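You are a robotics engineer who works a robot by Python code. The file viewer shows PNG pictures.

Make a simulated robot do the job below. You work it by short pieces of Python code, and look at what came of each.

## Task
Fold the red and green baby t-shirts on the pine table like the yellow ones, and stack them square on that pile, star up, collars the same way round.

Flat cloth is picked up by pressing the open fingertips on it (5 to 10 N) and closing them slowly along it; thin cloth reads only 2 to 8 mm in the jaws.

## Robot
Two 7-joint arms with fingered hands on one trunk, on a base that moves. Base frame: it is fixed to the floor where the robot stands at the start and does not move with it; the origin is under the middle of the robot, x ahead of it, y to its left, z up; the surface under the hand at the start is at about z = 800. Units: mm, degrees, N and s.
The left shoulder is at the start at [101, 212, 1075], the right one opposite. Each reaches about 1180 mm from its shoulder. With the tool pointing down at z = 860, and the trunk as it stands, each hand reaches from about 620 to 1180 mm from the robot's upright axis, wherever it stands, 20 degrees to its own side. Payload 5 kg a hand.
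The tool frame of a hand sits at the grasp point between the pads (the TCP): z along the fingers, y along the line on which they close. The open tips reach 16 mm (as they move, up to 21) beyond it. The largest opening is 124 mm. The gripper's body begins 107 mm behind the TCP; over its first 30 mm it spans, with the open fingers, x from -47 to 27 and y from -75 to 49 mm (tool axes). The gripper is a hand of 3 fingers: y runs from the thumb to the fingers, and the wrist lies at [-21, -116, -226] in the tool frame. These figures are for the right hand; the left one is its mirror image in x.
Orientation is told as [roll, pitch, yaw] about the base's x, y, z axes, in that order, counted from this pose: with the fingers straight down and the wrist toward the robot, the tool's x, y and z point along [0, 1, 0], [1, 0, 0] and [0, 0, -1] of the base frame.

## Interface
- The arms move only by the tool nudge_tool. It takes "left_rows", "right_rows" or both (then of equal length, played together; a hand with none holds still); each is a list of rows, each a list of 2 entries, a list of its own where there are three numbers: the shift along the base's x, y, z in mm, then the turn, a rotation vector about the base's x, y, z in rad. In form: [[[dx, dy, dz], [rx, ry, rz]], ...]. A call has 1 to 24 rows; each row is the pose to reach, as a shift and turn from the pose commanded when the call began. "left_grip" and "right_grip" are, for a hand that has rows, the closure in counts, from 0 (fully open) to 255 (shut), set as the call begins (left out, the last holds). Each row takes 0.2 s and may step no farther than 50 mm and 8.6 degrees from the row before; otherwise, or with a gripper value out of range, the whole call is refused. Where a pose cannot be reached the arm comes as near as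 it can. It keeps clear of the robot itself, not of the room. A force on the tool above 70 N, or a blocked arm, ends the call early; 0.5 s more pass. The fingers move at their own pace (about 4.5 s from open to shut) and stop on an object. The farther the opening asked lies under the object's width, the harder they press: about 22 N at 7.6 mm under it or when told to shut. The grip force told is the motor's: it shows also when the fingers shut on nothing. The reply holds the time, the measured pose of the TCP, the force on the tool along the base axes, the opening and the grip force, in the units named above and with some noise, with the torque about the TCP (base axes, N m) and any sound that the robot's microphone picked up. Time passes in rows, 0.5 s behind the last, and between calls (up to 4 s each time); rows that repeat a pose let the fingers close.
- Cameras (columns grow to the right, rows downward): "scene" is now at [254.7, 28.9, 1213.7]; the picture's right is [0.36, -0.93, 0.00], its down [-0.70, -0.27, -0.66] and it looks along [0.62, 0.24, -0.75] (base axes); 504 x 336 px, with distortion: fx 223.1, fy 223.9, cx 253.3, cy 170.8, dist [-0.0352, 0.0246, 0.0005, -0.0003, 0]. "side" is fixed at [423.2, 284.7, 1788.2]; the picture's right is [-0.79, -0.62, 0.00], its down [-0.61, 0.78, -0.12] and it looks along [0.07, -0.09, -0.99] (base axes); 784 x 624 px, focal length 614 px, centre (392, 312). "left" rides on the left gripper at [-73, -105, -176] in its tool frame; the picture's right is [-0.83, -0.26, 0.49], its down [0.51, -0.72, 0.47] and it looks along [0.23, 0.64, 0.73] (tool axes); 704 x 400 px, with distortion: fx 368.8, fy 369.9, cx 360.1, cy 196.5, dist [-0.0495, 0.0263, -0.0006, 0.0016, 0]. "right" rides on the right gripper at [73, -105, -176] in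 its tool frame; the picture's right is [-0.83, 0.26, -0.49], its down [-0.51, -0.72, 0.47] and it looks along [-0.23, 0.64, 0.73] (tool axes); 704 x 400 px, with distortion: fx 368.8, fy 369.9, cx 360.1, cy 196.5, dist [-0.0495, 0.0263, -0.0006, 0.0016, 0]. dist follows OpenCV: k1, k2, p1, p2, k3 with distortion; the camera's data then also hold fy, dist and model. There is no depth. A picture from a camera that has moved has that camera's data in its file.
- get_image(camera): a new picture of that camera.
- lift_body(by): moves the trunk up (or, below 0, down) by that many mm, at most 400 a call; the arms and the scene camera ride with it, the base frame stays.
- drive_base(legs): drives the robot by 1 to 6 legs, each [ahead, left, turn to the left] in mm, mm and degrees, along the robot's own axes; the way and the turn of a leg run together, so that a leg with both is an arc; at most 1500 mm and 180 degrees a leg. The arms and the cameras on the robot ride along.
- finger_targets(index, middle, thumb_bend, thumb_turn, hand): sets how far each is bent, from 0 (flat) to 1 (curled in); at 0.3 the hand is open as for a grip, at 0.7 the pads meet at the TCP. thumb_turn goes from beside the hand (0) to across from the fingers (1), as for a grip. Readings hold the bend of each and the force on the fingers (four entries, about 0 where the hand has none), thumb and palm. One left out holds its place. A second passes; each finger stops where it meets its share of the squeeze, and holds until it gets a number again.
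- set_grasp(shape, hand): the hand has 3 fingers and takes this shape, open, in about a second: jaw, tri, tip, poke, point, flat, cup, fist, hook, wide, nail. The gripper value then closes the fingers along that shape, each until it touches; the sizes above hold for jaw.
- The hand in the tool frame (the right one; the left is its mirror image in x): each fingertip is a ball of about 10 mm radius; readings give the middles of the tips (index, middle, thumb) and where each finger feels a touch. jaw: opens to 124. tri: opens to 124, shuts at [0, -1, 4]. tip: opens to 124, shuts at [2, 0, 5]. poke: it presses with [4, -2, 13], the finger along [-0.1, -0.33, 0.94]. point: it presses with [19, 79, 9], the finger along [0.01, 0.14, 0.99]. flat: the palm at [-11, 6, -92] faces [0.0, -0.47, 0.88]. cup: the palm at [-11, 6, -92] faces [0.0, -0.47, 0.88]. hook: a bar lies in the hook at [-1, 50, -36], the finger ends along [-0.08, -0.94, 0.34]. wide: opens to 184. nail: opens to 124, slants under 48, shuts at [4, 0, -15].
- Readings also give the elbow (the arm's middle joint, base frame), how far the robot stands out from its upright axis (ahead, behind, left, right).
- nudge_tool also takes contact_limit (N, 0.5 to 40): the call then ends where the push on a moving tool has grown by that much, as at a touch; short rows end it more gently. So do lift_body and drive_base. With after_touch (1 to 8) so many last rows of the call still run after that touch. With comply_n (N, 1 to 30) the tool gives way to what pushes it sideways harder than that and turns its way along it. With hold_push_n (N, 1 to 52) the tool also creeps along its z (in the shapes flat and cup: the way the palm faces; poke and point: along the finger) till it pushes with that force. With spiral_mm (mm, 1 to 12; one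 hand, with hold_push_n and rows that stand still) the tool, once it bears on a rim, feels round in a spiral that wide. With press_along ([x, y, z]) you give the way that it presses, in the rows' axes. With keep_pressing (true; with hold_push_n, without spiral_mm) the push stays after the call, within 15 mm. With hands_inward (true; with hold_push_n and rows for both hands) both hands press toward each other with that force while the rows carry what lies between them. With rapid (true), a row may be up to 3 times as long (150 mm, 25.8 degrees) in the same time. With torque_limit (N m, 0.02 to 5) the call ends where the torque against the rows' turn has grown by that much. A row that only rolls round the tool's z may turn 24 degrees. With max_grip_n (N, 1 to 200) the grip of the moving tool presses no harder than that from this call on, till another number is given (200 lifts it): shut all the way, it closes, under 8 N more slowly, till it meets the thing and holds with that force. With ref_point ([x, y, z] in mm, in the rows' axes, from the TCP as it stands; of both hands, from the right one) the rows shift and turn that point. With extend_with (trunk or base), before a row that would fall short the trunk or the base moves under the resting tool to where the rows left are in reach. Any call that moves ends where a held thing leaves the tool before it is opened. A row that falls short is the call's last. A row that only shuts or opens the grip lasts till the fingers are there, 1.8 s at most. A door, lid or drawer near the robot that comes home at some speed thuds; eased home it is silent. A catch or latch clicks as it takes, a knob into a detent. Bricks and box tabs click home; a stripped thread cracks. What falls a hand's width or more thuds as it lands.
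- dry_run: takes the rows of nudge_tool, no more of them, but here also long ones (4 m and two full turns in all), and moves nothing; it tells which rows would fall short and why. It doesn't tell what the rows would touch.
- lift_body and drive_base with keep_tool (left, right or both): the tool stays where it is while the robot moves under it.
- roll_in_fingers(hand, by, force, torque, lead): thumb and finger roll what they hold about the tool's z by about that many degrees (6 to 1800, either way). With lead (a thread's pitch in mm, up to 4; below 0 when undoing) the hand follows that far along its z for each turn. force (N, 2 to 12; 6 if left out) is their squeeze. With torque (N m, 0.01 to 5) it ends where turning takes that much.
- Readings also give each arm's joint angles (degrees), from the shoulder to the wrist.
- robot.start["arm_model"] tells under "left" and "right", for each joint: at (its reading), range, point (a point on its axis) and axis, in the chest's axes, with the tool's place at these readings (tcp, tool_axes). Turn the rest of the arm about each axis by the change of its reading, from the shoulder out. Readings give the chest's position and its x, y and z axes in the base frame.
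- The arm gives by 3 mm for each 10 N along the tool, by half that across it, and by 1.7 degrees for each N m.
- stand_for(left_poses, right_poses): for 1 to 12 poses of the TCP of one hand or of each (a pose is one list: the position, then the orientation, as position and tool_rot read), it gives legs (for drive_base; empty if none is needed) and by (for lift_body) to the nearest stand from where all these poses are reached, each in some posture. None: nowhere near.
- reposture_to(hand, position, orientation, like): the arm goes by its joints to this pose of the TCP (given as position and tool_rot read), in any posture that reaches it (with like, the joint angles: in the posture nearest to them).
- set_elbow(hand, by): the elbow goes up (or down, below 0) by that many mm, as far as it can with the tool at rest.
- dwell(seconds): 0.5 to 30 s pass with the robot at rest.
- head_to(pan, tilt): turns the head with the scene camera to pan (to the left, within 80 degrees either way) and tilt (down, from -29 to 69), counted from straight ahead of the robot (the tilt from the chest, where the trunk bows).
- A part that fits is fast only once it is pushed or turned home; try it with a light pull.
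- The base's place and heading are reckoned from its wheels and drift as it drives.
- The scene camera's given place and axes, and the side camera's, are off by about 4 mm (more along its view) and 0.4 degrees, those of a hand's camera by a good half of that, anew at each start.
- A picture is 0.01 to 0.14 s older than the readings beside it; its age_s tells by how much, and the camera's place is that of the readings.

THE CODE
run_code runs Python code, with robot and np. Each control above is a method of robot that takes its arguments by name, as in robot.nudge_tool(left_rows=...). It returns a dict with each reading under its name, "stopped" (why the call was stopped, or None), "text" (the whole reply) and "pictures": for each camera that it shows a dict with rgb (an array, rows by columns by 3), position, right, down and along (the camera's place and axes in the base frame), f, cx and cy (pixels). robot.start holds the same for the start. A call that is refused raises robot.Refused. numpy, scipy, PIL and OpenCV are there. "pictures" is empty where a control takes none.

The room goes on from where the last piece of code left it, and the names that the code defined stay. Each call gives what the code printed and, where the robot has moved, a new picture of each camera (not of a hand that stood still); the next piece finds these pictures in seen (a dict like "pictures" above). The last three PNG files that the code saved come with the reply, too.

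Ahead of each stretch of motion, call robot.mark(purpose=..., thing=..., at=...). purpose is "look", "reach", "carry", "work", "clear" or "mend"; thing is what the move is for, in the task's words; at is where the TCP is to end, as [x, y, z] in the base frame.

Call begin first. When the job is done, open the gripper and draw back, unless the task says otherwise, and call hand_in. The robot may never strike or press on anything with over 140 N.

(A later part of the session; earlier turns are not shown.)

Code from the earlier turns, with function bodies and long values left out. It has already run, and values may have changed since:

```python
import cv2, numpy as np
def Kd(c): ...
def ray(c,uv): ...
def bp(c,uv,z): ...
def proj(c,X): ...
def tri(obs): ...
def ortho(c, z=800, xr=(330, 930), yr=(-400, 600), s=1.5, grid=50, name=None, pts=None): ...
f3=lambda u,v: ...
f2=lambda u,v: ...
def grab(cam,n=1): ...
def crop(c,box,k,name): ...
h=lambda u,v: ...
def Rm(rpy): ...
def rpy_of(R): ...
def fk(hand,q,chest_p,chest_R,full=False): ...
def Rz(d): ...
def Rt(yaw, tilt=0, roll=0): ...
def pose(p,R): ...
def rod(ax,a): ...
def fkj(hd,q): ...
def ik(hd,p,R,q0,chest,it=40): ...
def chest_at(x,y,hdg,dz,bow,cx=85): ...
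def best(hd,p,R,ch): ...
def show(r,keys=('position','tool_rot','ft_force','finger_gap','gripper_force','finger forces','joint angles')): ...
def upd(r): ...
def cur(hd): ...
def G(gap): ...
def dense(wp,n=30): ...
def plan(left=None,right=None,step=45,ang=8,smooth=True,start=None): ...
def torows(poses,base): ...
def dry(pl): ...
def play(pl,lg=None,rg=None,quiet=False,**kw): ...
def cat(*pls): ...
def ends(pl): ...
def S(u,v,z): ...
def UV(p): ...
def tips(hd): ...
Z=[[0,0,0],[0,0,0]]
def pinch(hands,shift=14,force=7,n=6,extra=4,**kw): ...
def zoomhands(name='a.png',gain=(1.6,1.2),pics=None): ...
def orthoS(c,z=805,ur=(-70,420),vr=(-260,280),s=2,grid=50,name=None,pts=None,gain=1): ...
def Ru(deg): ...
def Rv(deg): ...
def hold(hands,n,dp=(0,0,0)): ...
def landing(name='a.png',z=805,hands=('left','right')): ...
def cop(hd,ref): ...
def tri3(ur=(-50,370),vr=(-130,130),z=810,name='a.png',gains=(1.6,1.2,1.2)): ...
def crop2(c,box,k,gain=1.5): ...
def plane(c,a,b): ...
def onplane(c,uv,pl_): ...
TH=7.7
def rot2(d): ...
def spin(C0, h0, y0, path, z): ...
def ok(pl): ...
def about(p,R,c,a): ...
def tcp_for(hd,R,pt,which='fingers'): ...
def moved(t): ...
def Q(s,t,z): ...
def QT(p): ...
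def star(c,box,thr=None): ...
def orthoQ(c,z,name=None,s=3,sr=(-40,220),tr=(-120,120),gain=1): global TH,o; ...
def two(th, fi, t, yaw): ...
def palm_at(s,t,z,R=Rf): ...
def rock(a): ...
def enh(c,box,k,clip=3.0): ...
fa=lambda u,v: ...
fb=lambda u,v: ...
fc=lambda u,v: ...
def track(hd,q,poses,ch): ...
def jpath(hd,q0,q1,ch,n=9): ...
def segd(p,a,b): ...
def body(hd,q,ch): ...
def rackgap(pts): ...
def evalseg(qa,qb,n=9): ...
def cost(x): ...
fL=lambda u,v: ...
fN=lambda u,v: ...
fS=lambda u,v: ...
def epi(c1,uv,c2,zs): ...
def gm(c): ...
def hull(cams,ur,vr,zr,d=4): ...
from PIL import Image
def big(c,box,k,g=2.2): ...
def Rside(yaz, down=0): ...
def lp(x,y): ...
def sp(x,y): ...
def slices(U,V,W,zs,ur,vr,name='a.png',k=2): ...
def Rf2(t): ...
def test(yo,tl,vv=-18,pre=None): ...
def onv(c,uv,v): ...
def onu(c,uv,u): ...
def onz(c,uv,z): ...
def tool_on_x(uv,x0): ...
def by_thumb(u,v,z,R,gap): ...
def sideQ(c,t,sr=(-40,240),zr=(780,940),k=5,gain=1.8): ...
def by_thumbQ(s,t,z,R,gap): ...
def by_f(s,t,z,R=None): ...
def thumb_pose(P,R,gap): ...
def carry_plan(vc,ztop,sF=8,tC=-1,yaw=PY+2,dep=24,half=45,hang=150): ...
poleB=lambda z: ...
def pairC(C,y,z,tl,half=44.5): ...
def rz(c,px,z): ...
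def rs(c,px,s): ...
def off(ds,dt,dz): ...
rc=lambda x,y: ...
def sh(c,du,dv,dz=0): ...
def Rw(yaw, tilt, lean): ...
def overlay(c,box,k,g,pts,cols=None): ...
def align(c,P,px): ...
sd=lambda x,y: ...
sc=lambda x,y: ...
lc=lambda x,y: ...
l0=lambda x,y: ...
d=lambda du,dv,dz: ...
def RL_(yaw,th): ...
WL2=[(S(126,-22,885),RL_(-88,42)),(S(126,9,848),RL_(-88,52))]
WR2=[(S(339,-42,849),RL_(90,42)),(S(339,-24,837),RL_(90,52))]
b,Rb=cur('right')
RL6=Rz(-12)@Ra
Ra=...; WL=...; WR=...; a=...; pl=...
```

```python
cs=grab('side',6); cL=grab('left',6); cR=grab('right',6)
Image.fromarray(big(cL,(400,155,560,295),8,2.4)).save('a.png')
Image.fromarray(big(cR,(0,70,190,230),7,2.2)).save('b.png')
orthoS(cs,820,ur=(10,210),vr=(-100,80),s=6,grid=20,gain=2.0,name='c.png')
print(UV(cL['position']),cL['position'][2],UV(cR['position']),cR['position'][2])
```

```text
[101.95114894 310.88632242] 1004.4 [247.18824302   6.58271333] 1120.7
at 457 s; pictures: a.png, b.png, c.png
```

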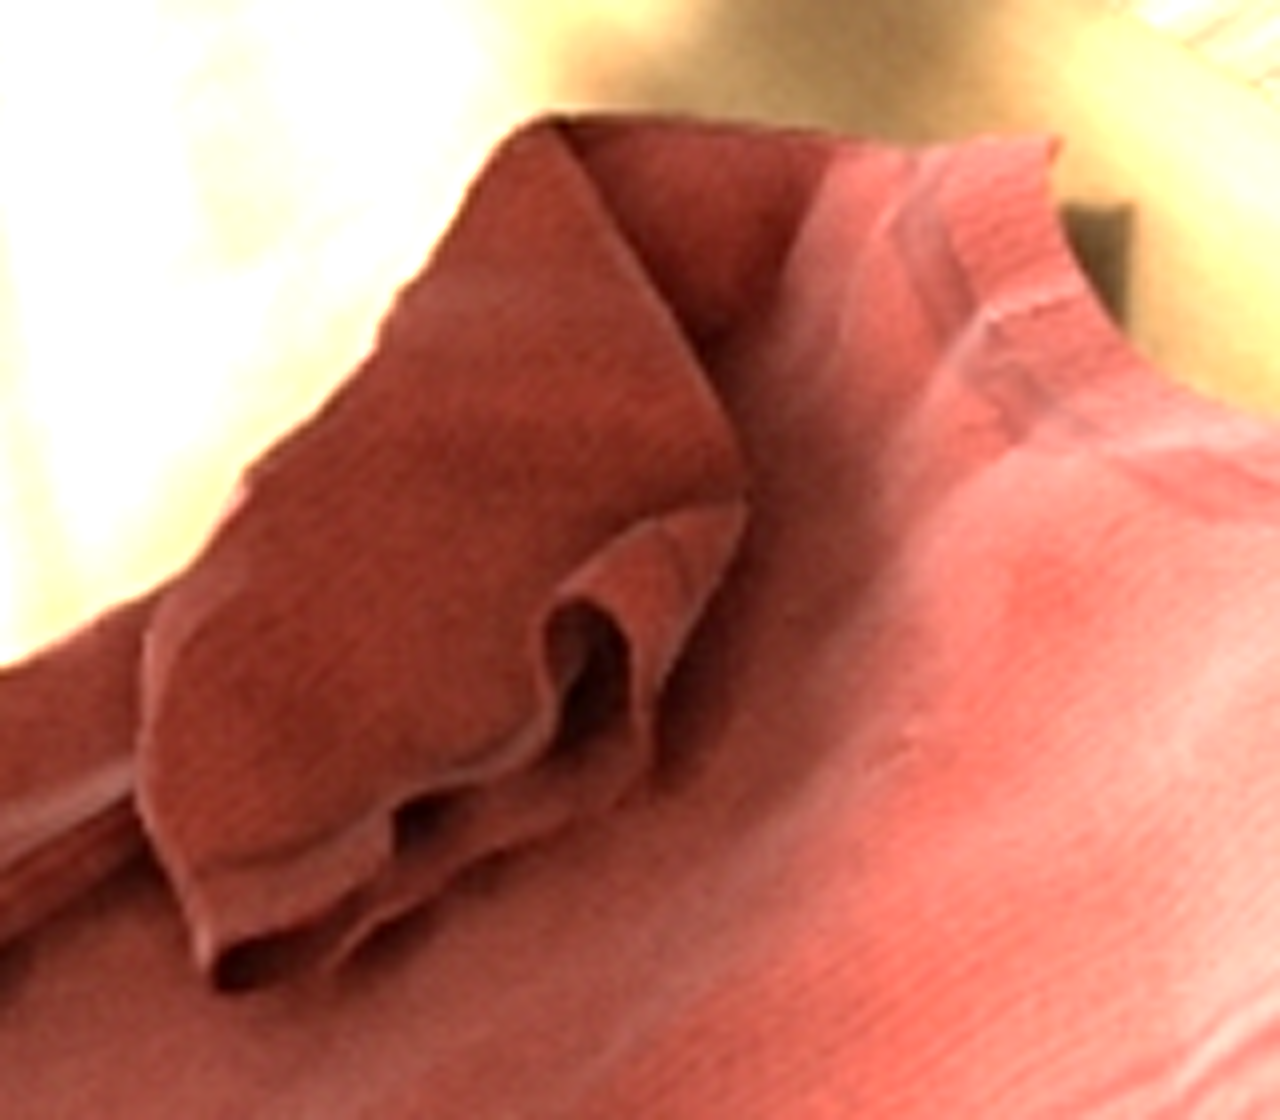

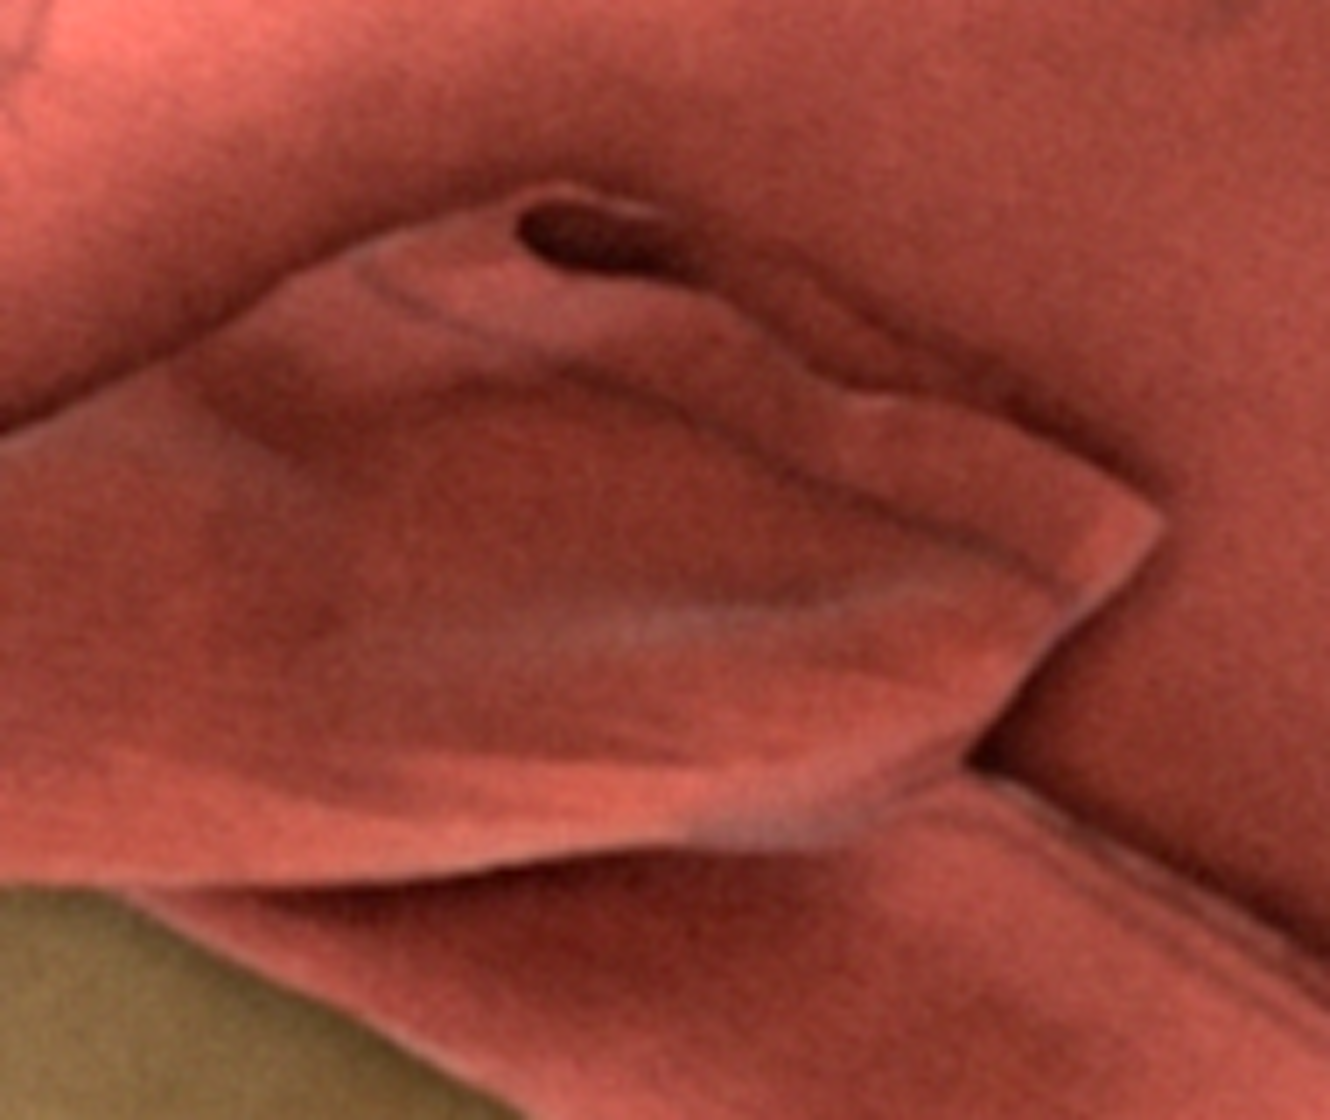

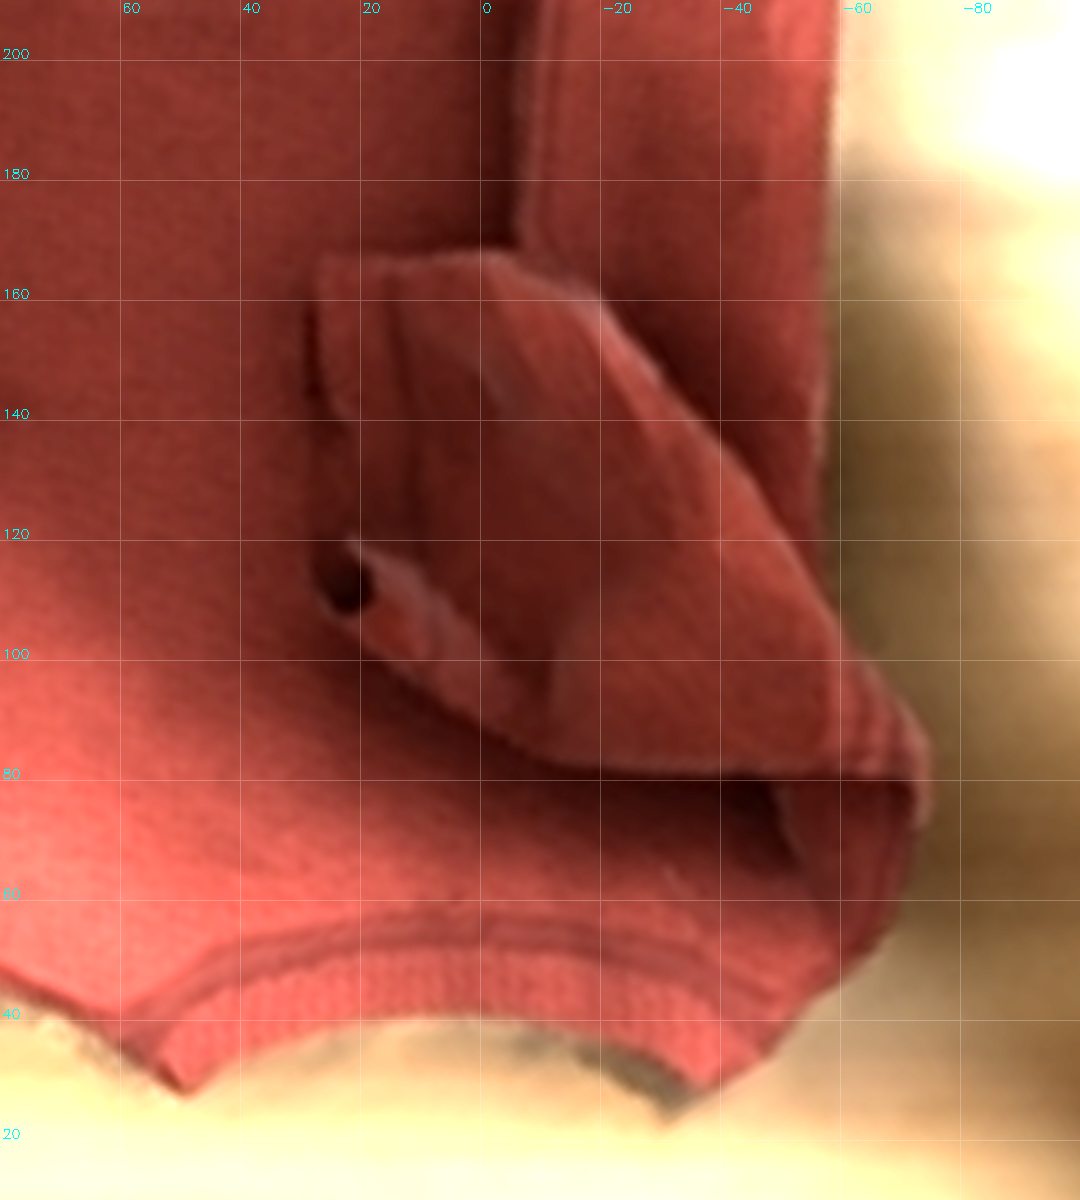

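```python
cs2=sh(cs,-2,-5); cR2=sh(cR,-2,-1)
lc=lambda x,y:(cL,(400+x/8-.44,155+y/8-.44)); rc=lambda x,y:(cR2,(x/7-.43,70+y/7-.43)); so=lambda u,v:(cs2,tuple(proj(cs,S(u,v,820))))
for nm,obs in (('ridge top',[lc(550,118),so(80,-70)]),('kink',[lc(748,490),so(83,-12),rc(170,365)]),('loop top',[lc(575,585),so(114,19),rc(520,235)]),('cuff stitch top',[lc(655,522),so(100,8),rc(355,265)]),('underarm',[lc(212,975),so(166,27),rc(1165,518)]),('ridge mid',[lc(245,480),so(130,-44)]),('armpit',[lc(138,775),so(168,-7),rc(965,765)]),('collar R',[lc(1058,138),so(28,-37)])):
    X,e=tri(obs); print(nm,UV(X).round(0),X[2],e)
```

```text
ridge top [ 75. -74.] 834.9 [1.8 1.8]
kink [ 80. -16.] 805.5 [1.6 2.3 2.4]
loop top [107.  13.] 824.5 [3.4 4.8 2.4]
cuff stitch top [94.  3.] 819.7 [2.6 3.8 2.2]
underarm [164.  22.] 807.0 [2.  2.1 0.8]
ridge mid [130. -49.] 823.7 [2.9 2.9]
armpit [164. -12.] 815.3 [2.3 2.7 0.5]
collar R [ 25. -42.] 809.7 [1.5 1.5]
at 457 s; pictures: none, as the robot has not moved
```

```python
def by_f(u,v,z,R,gap=32): return (S(u,v,z)-R@np.array([-4,gap/2+10,4.5]),R)
Rs_=Rt(TH+86,8); RRx=Rt(TH+80,0); RLh=Rt(TH-90,0)
gl=by_thumb(333,139,850,RLh,30); gr=by_thumb(122,172,848,RRx,32)
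p1=plan(right=[(S(200,-70,925),Rt(TH+88,16)),by_f(100,-100,880,Rs_),by_f(95,-82,856,Rs_)],left=[(S(240,140,905),RL_(-91,18)),(S(315,122,890),RL_(-90,5)),gl],step=40)
p2=plan(right=[by_f(95,-62,840,Rs_),by_f(97,-38,826,Rs_),by_f(101,-10,819,Rs_),by_f(108,30,818,Rs_),by_f(112,62,820,Rs_)],step=16,start=ends(p1))
p3=plan(right=[by_f(116,110,848,Rs_),(S(124,165,868),Rt(TH+82,3)),gr],step=32,start={'right':p2['right'][-1]})
pr=p2['right']+p3['right']
pl={'right':p1['right']+pr,'left':p1['left']+[gl]*len(pr)}
print(len(pl['left']))
if ok(pl):
    robot.mark(purpose='work',thing='red t-shirt',at=gr[0].round().tolist())
    r=play(pl)
    cs=grab('side',2); cL=grab('left',2); cR=grab('right',2); cc=grab('scene',3)
    A=orthoS(cL,806,ur=(0,400),vr=(-110,250),s=2.1,grid=20,gain=1.7,pts=UV(tips('left'))); B=orthoS(cR,806,ur=(0,400),vr=(-110,250),s=2.1,grid=20,gain=1.5,pts=UV(tips('right')))
    Image.fromarray(np.hstack([A,B])).save('a.png')
```

```text
24
dry: every row is in reach
left fingertips at the last pose, as now bent (base frame): [[736.0, 423.0, 848.0], [760.0, 426.0, 848.0], [737.0, 474.0, 849.0]]
right fingertips at the last pose, as now bent (base frame): [[518.0, 531.0, 846.0], [542.0, 530.0, 846.0], [523.0, 478.0, 847.0]]
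t 462.4 stopped None
  left position=[740.3, 448.2, 853.3] tool_rot=[0.0, -0.1, -82.7] ft_force=[-0.3, 0.3, -0.6] finger_gap=28.6 gripper_force=0.1 finger forces=[0.0, 0.0, 0.0, 0.0, 0.1, 0.0] joint angles=[79.7, 33.6, -72.6, 68.7, 102.3, -65.2, -67.0]
  right position=[524.5, 504.0, 850.9] tool_rot=[0.1, 0.0, 87.5] ft_force=[0.3, -0.2, -0.7] finger_gap=30.8 gripper_force=0.1 finger forces=[0.0, 0.0, 0.0, 0.0, 0.0, 0.0] joint angles=[61.6, 14.9, -64.7, 97.5, 55.0, -66.7, -13.3]
at 462 s; pictures: scene, right, left, side, a.png
```

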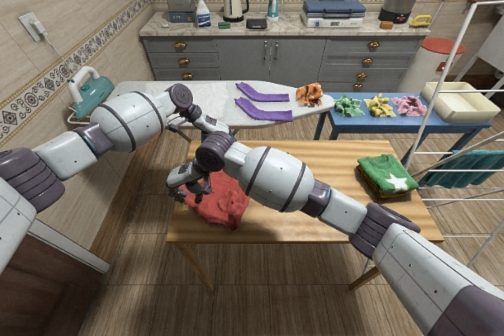

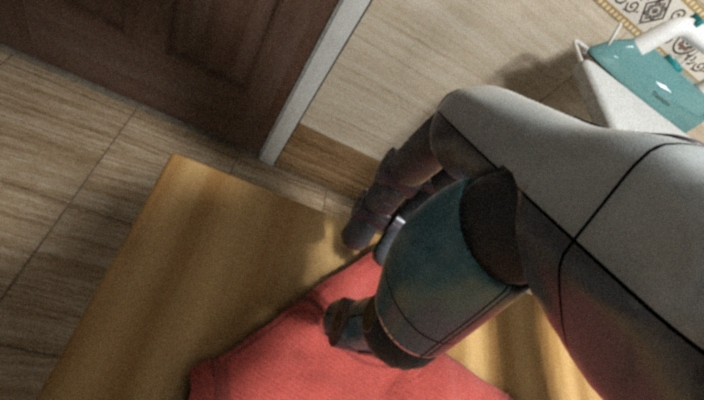

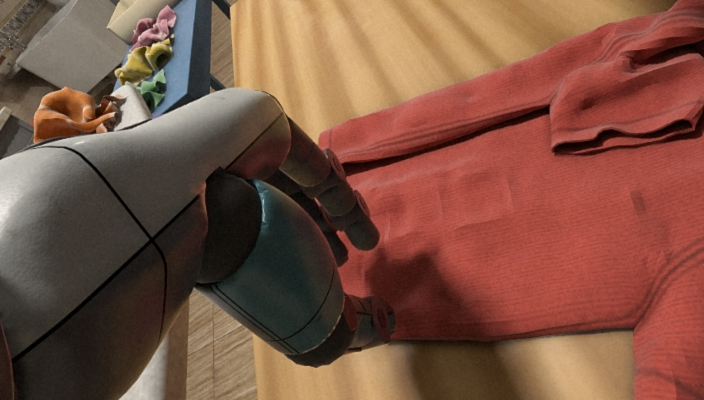

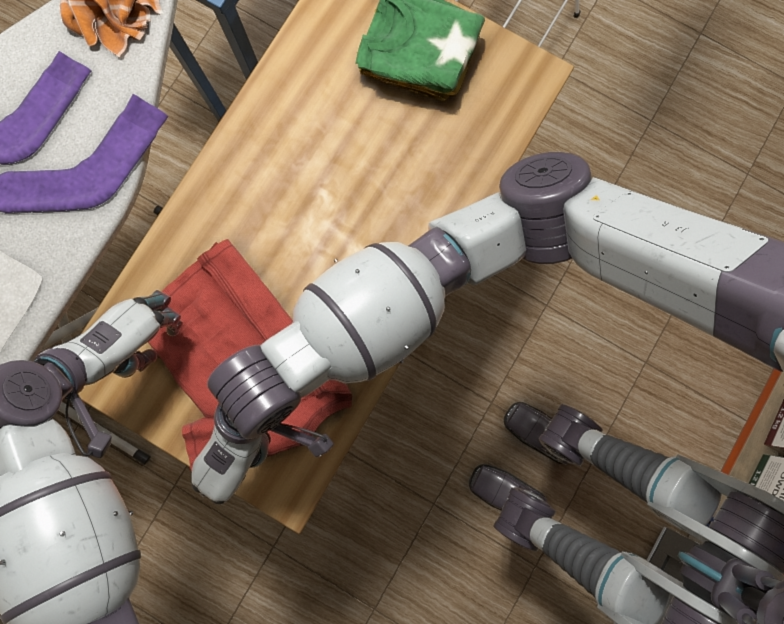

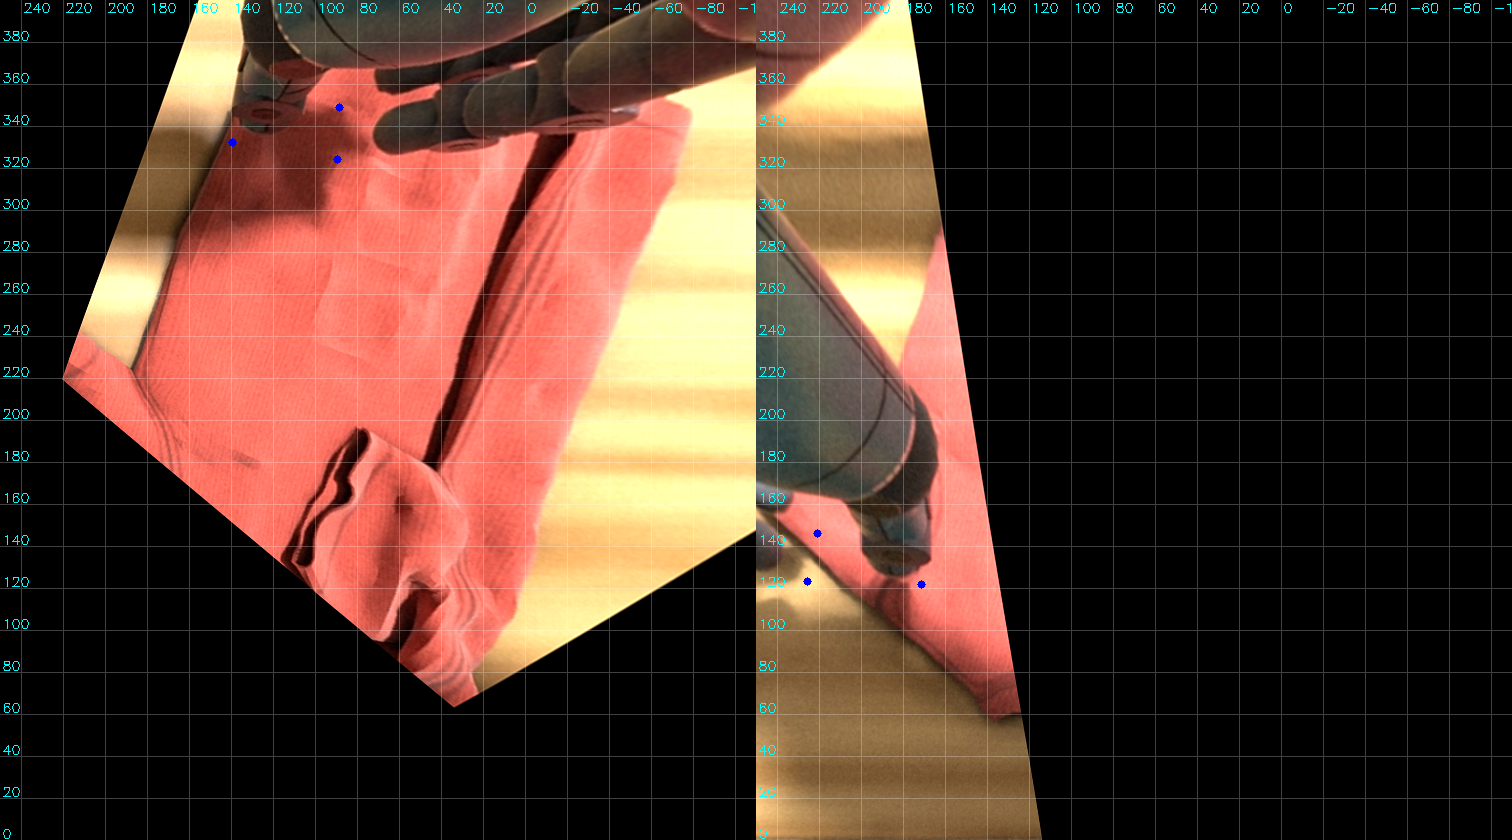

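```python
cs=grab('side',6); cL=grab('left',4); cc=grab('scene',8)
orthoS(cs,808,ur=(0,420),vr=(-110,300),s=3,grid=20,gain=1.4,name='a.png')
Image.fromarray(big(cL,(500,0,704,190),6,1.6)).save('b.png')
Image.fromarray(big(cc,(170,150,270,240),12,1.3)).save('c.png')
```

```text
at 462 s; pictures: a.png, b.png, c.png
```

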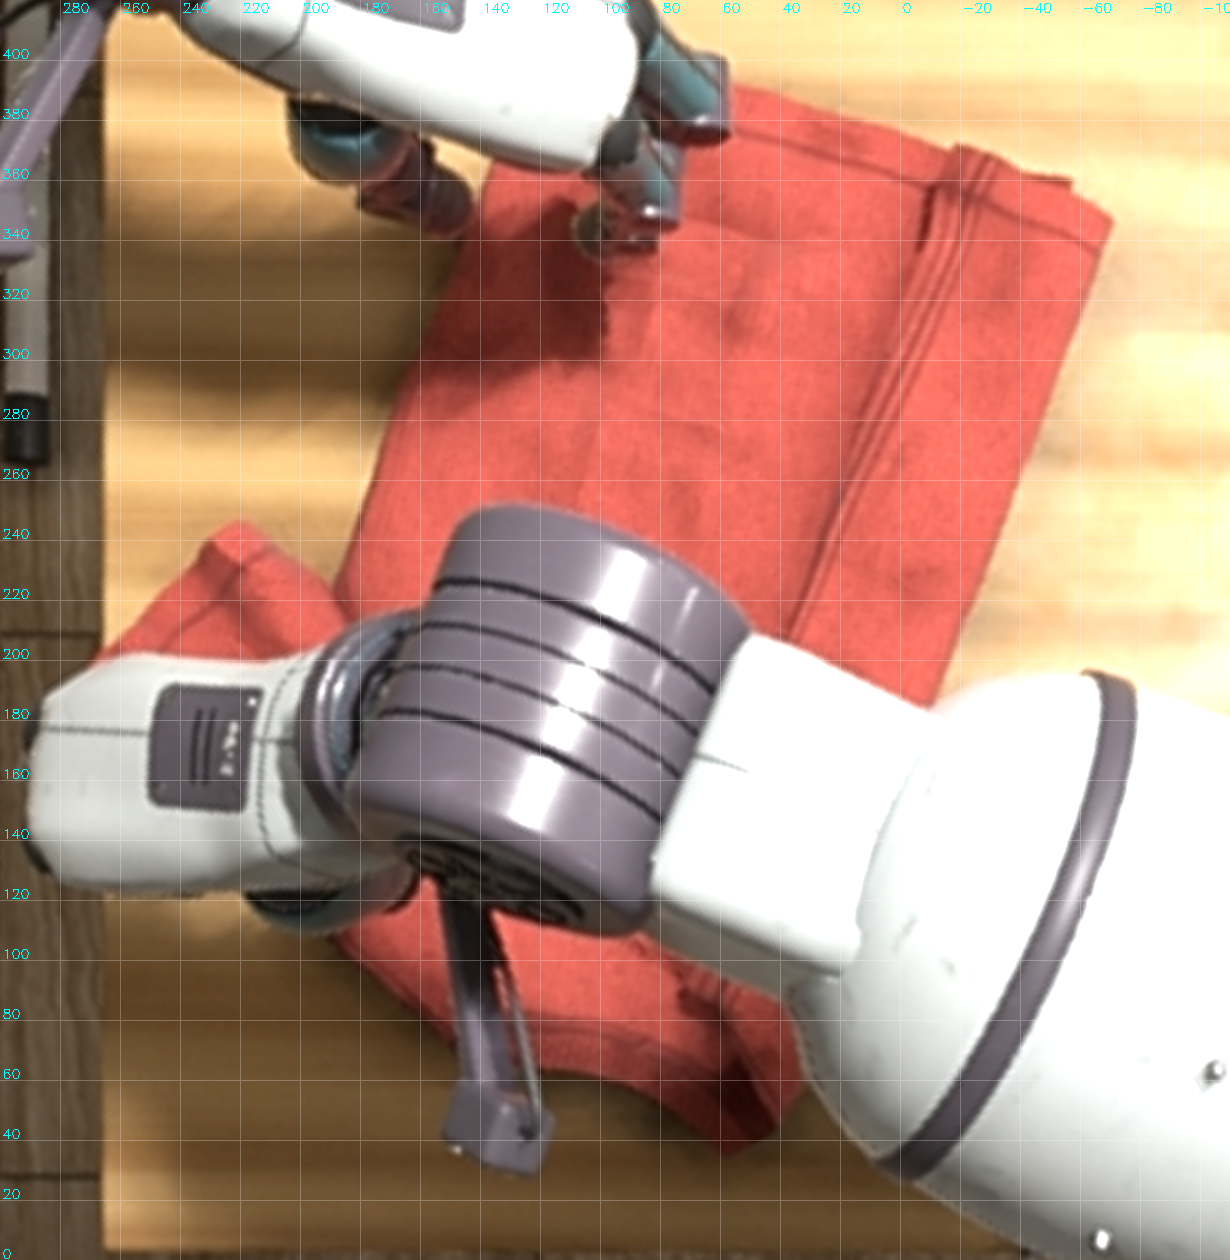

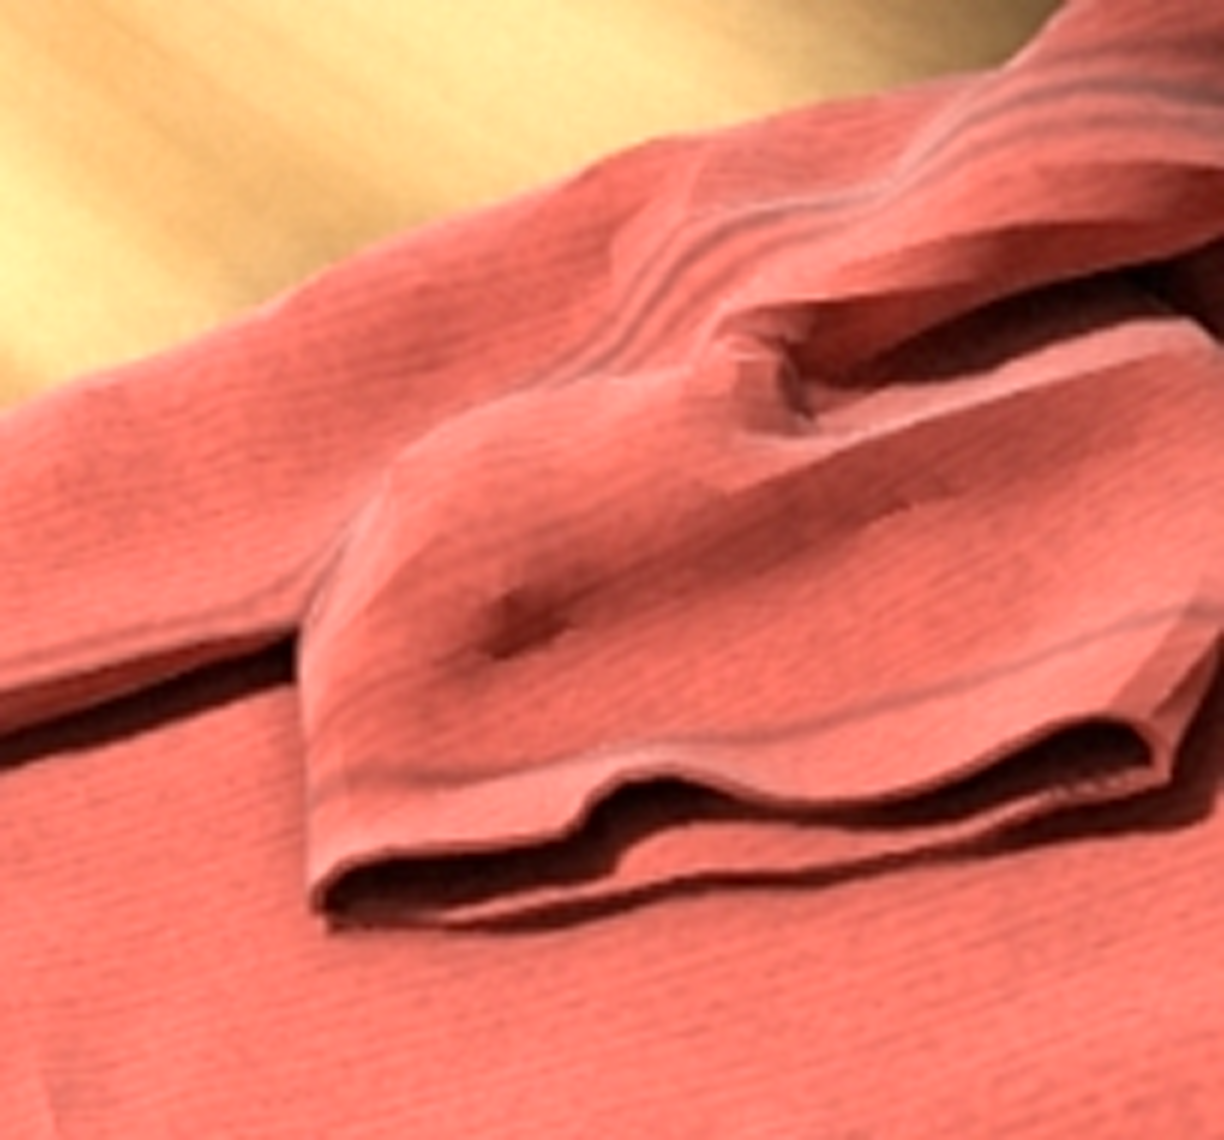

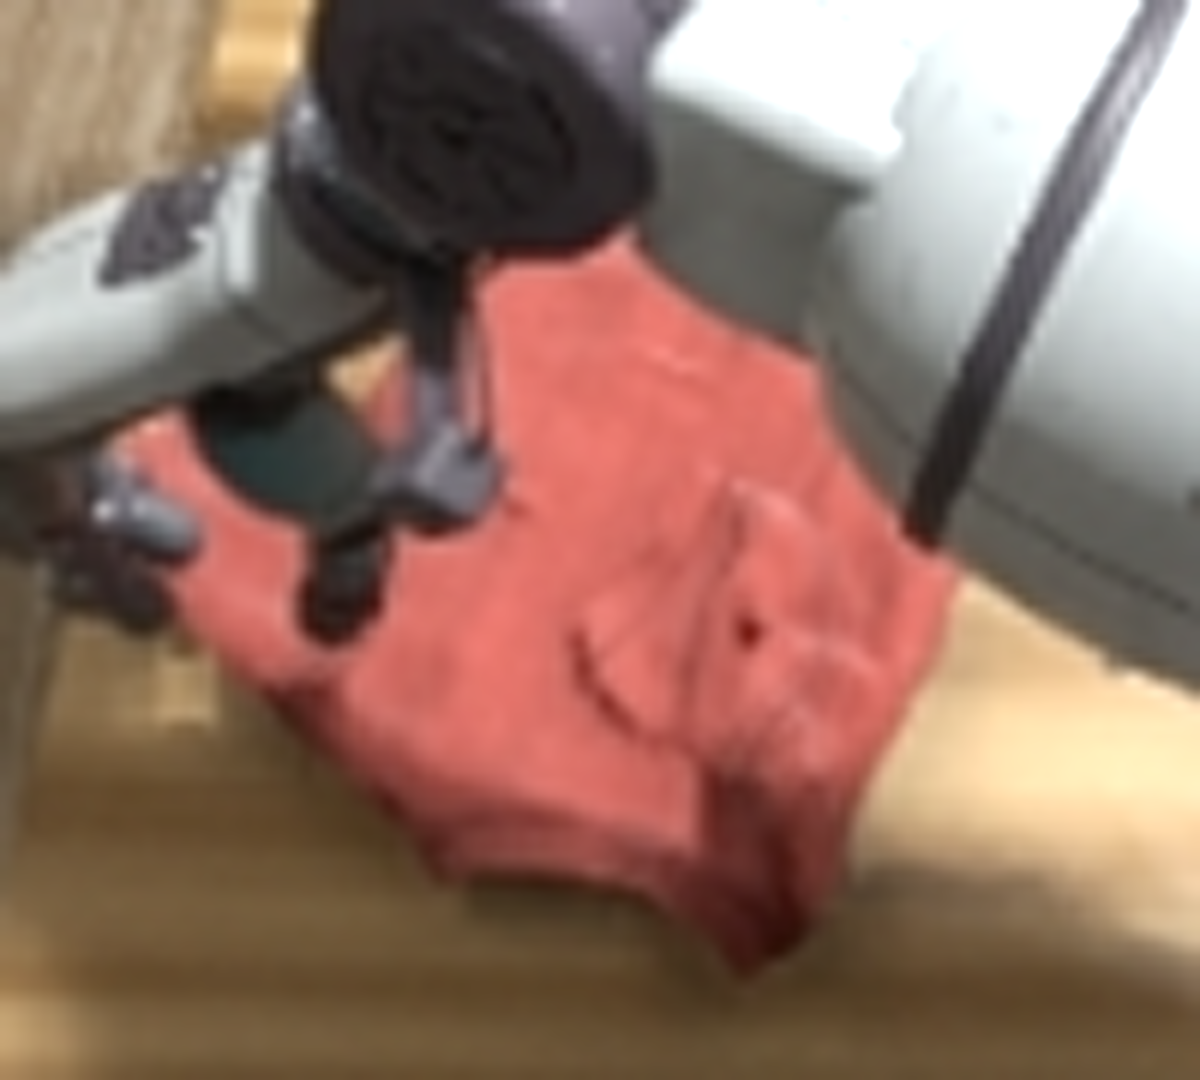

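```python
def SH(y,x,z,ang=-20,org=(51,100),off=(-2,-5)):
    c,s_=np.cos(np.radians(ang)),np.sin(np.radians(ang))
    return S(org[0]+y*c-x*s_+off[0],org[1]+y*s_+x*c+off[1],z)
RLh0=Rt(TH-110,2); RRx0=Rt(TH+70,0)
pL=SH(312,129.5,820); pR=SH(66,90,821)
pl=plan(left=[(pL+d(-6,0,24),Rt(TH-107,2)),(pL,RLh0)],right=[(pR+d(0,4,22),Rt(TH+72,0)),(pR,RRx0)],step=22)
def slide_plan(zl,zr,n=9):
    L_=[];R__=[]
    for i in range(1,n+1):
        f=i/n; f=f*f*(3-2*f); ang=-20+20*f; org=(51-11*f,100-92.5*f)
        L_.append((SH(312,129.5,zl,ang,org),Rz(20*f)@RLh0)); R__.append((SH(66,90,zr,ang,org),Rz(20*f)@RRx0))
    return {'left':L_,'right':R__}
if ok(cat(pl,slide_plan(816,817))):
    robot.mark(purpose='mend',thing='red t-shirt',at=slide_plan(816,817)['right'][-1][0].round().tolist())
    r=play(pl,quiet=True)
    r=upd(robot.nudge_tool(left_rows=[Z]*3,right_rows=[Z]*3,hold_push_n=3.5)); show(r)
    zoomhands('a.png')
    for hd in ('left','right'): print(hd,UV(tips(hd)).round(0).tolist(),tips(hd)[:,2].round(0))
```

```text
dry: every row is in reach
left fingertips at the last pose, as now bent (base frame): [[751.0, 443.0, 810.0], [775.0, 446.0, 810.0], [752.0, 494.0, 813.0]]
right fingertips at the last pose, as now bent (base frame): [[505.0, 422.0, 812.0], [529.0, 425.0, 812.0], [520.0, 370.0, 813.0]]
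t 465.6 stopped None
  left position=[795.2, 451.2, 815.0] tool_rot=[0.2, 2.0, -101.8] ft_force=[-0.4, 0.0, -0.1] finger_gap=28.6 gripper_force=0.1 finger forces=[0.1, 0.0, 0.0, 0.0, 0.1, 0.0] joint angles=[83.7, 17.5, -73.5, 37.7, 104.8, -79.9, -97.5]
  right position=[545.8, 465.7, 816.6] tool_rot=[-0.1, -0.1, 77.6] ft_force=[0.3, -0.4, 0.3] finger_gap=30.8 gripper_force=0.0 finger forces=[0.0, 0.0, 0.1, 0.0, 0.0, 0.0] joint angles=[58.1, 18.9, -63.7, 98.8, 48.4, -63.3, -6.0]
left [[372.0, 89.0], [395.0, 80.0], [396.0, 134.0]] [809. 808. 812.]
right [[144.0, 185.0], [166.0, 177.0], [133.0, 132.0]] [812. 811. 813.]
at 466 s; pictures: scene, right, left, side, a.png
```

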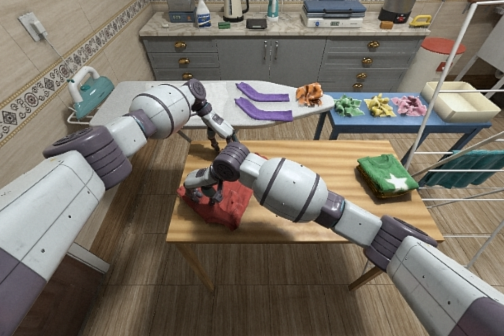

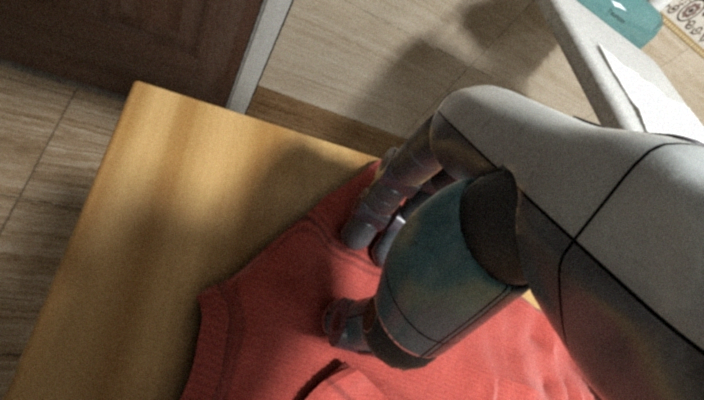

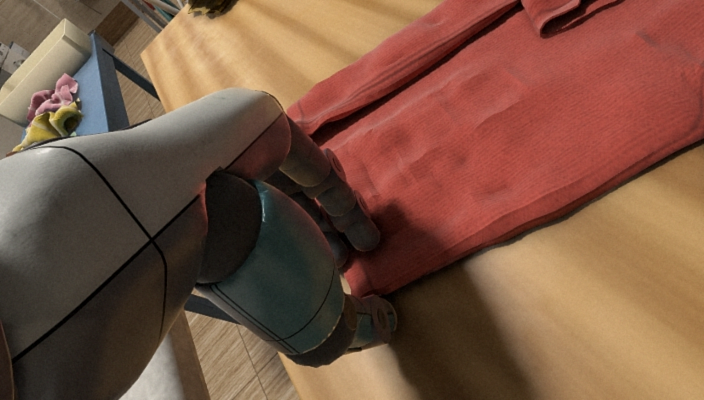

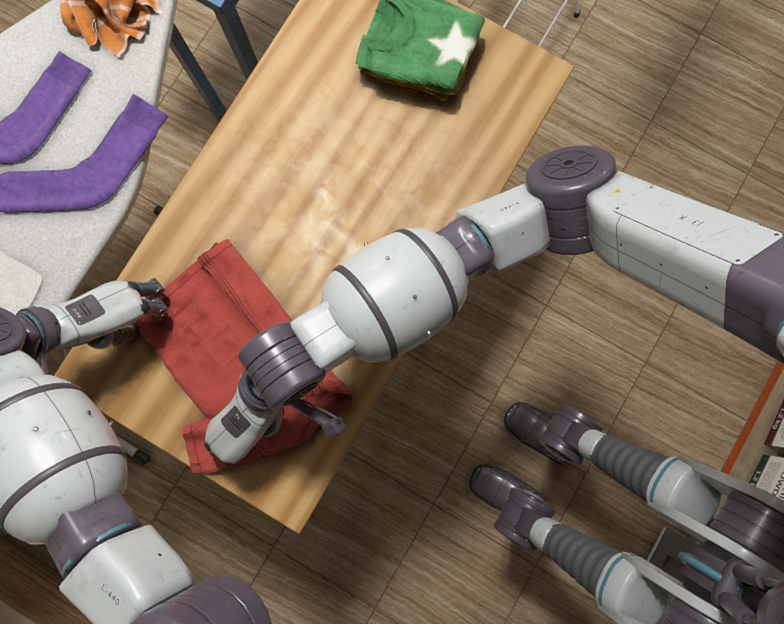

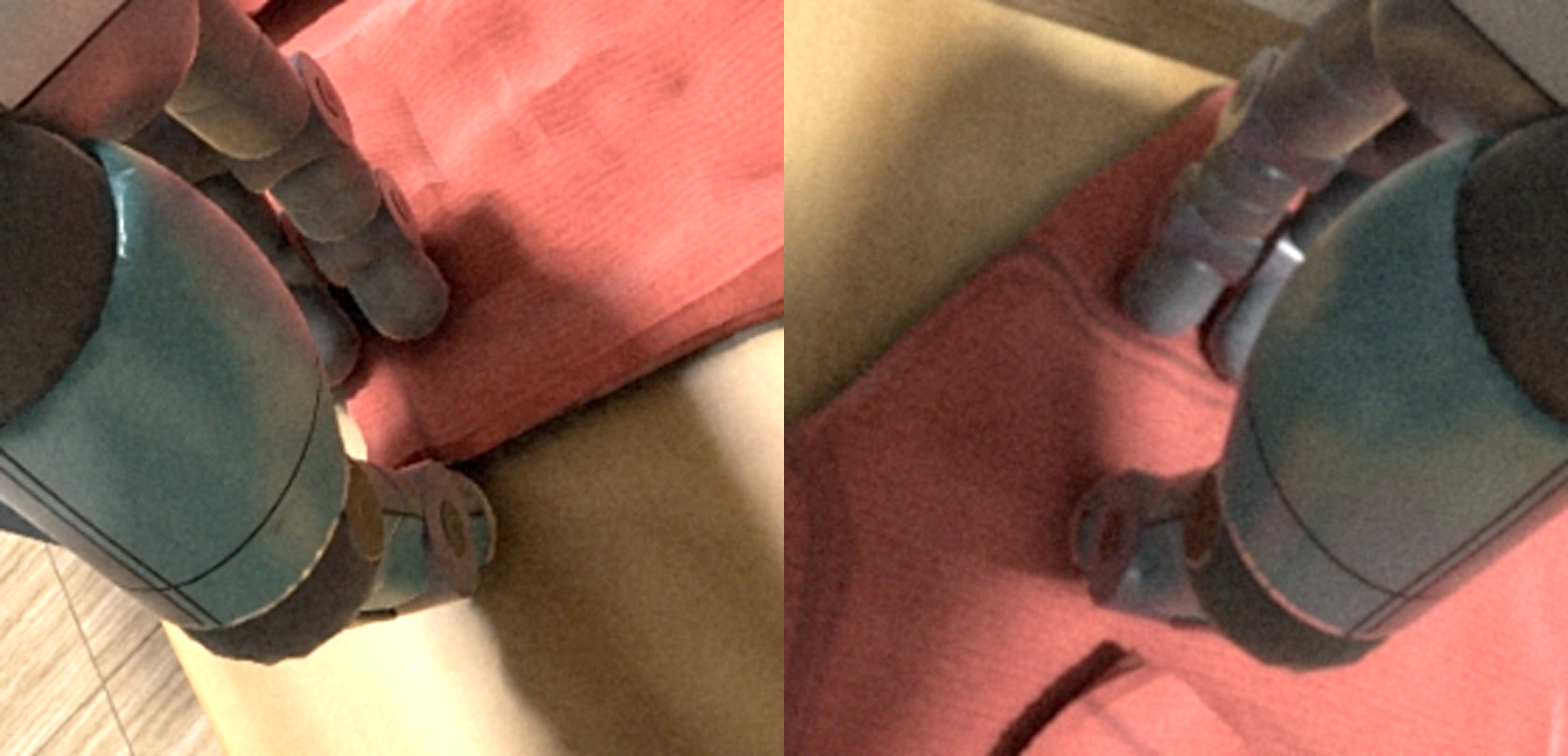

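```python
zl,zr=cur('left')[0][2],cur('right')[0][2]
pl=cat(hold(['left','right'],3),slide_plan(zl,zr,10))
if ok(pl):
    r=play(pl,hold_push_n=3.5)
    cs=grab('side',2); cL=grab('left',2); cR=grab('right',2)
    A=orthoS(cL,806,ur=(0,400),vr=(-110,250),s=1.4,grid=20,gain=1.7,pts=UV(tips('left'))); B=orthoS(cR,806,ur=(0,400),vr=(-110,250),s=1.4,grid=20,gain=1.5,pts=UV(tips('right')))
    C=orthoS(cs,806,ur=(0,400),vr=(-110,250),s=1.4,grid=20,gain=1.4)
    Image.fromarray(np.hstack([A,B,C])).save('a.png')
```

```text
dry: every row is in reach
left fingertips at the last pose, as now bent (base frame): [[750.0, 443.0, 809.0], [774.0, 446.0, 809.0], [751.0, 495.0, 812.0]]
right fingertips at the last pose, as now bent (base frame): [[505.0, 421.0, 811.0], [529.0, 424.0, 811.0], [520.0, 370.0, 812.0]]
t 468.7 stopped None
  left position=[755.3, 468.3, 813.1] tool_rot=[0.0, 1.7, -82.5] ft_force=[-0.6, -0.2, 3.2] finger_gap=29.6 gripper_force=0.1 finger forces=[0.1, 0.0, 0.0, 0.1, 0.1, 0.0] joint angles=[78.3, 30.6, -71.9, 61.0, 101.0, -65.9, -72.0]
  right position=[516.1, 396.4, 816.1] tool_rot=[-0.3, -0.3, 97.8] ft_force=[0.6, 0.8, 1.5] finger_gap=33.5 gripper_force=0.0 finger forces=[0.0, 0.0, 0.2, 0.0, 0.0, 0.0] joint angles=[59.3, 26.8, -65.0, 102.4, 66.4, -63.8, -30.0]
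at 469 s; pictures: scene, right, left, side, a.png
```

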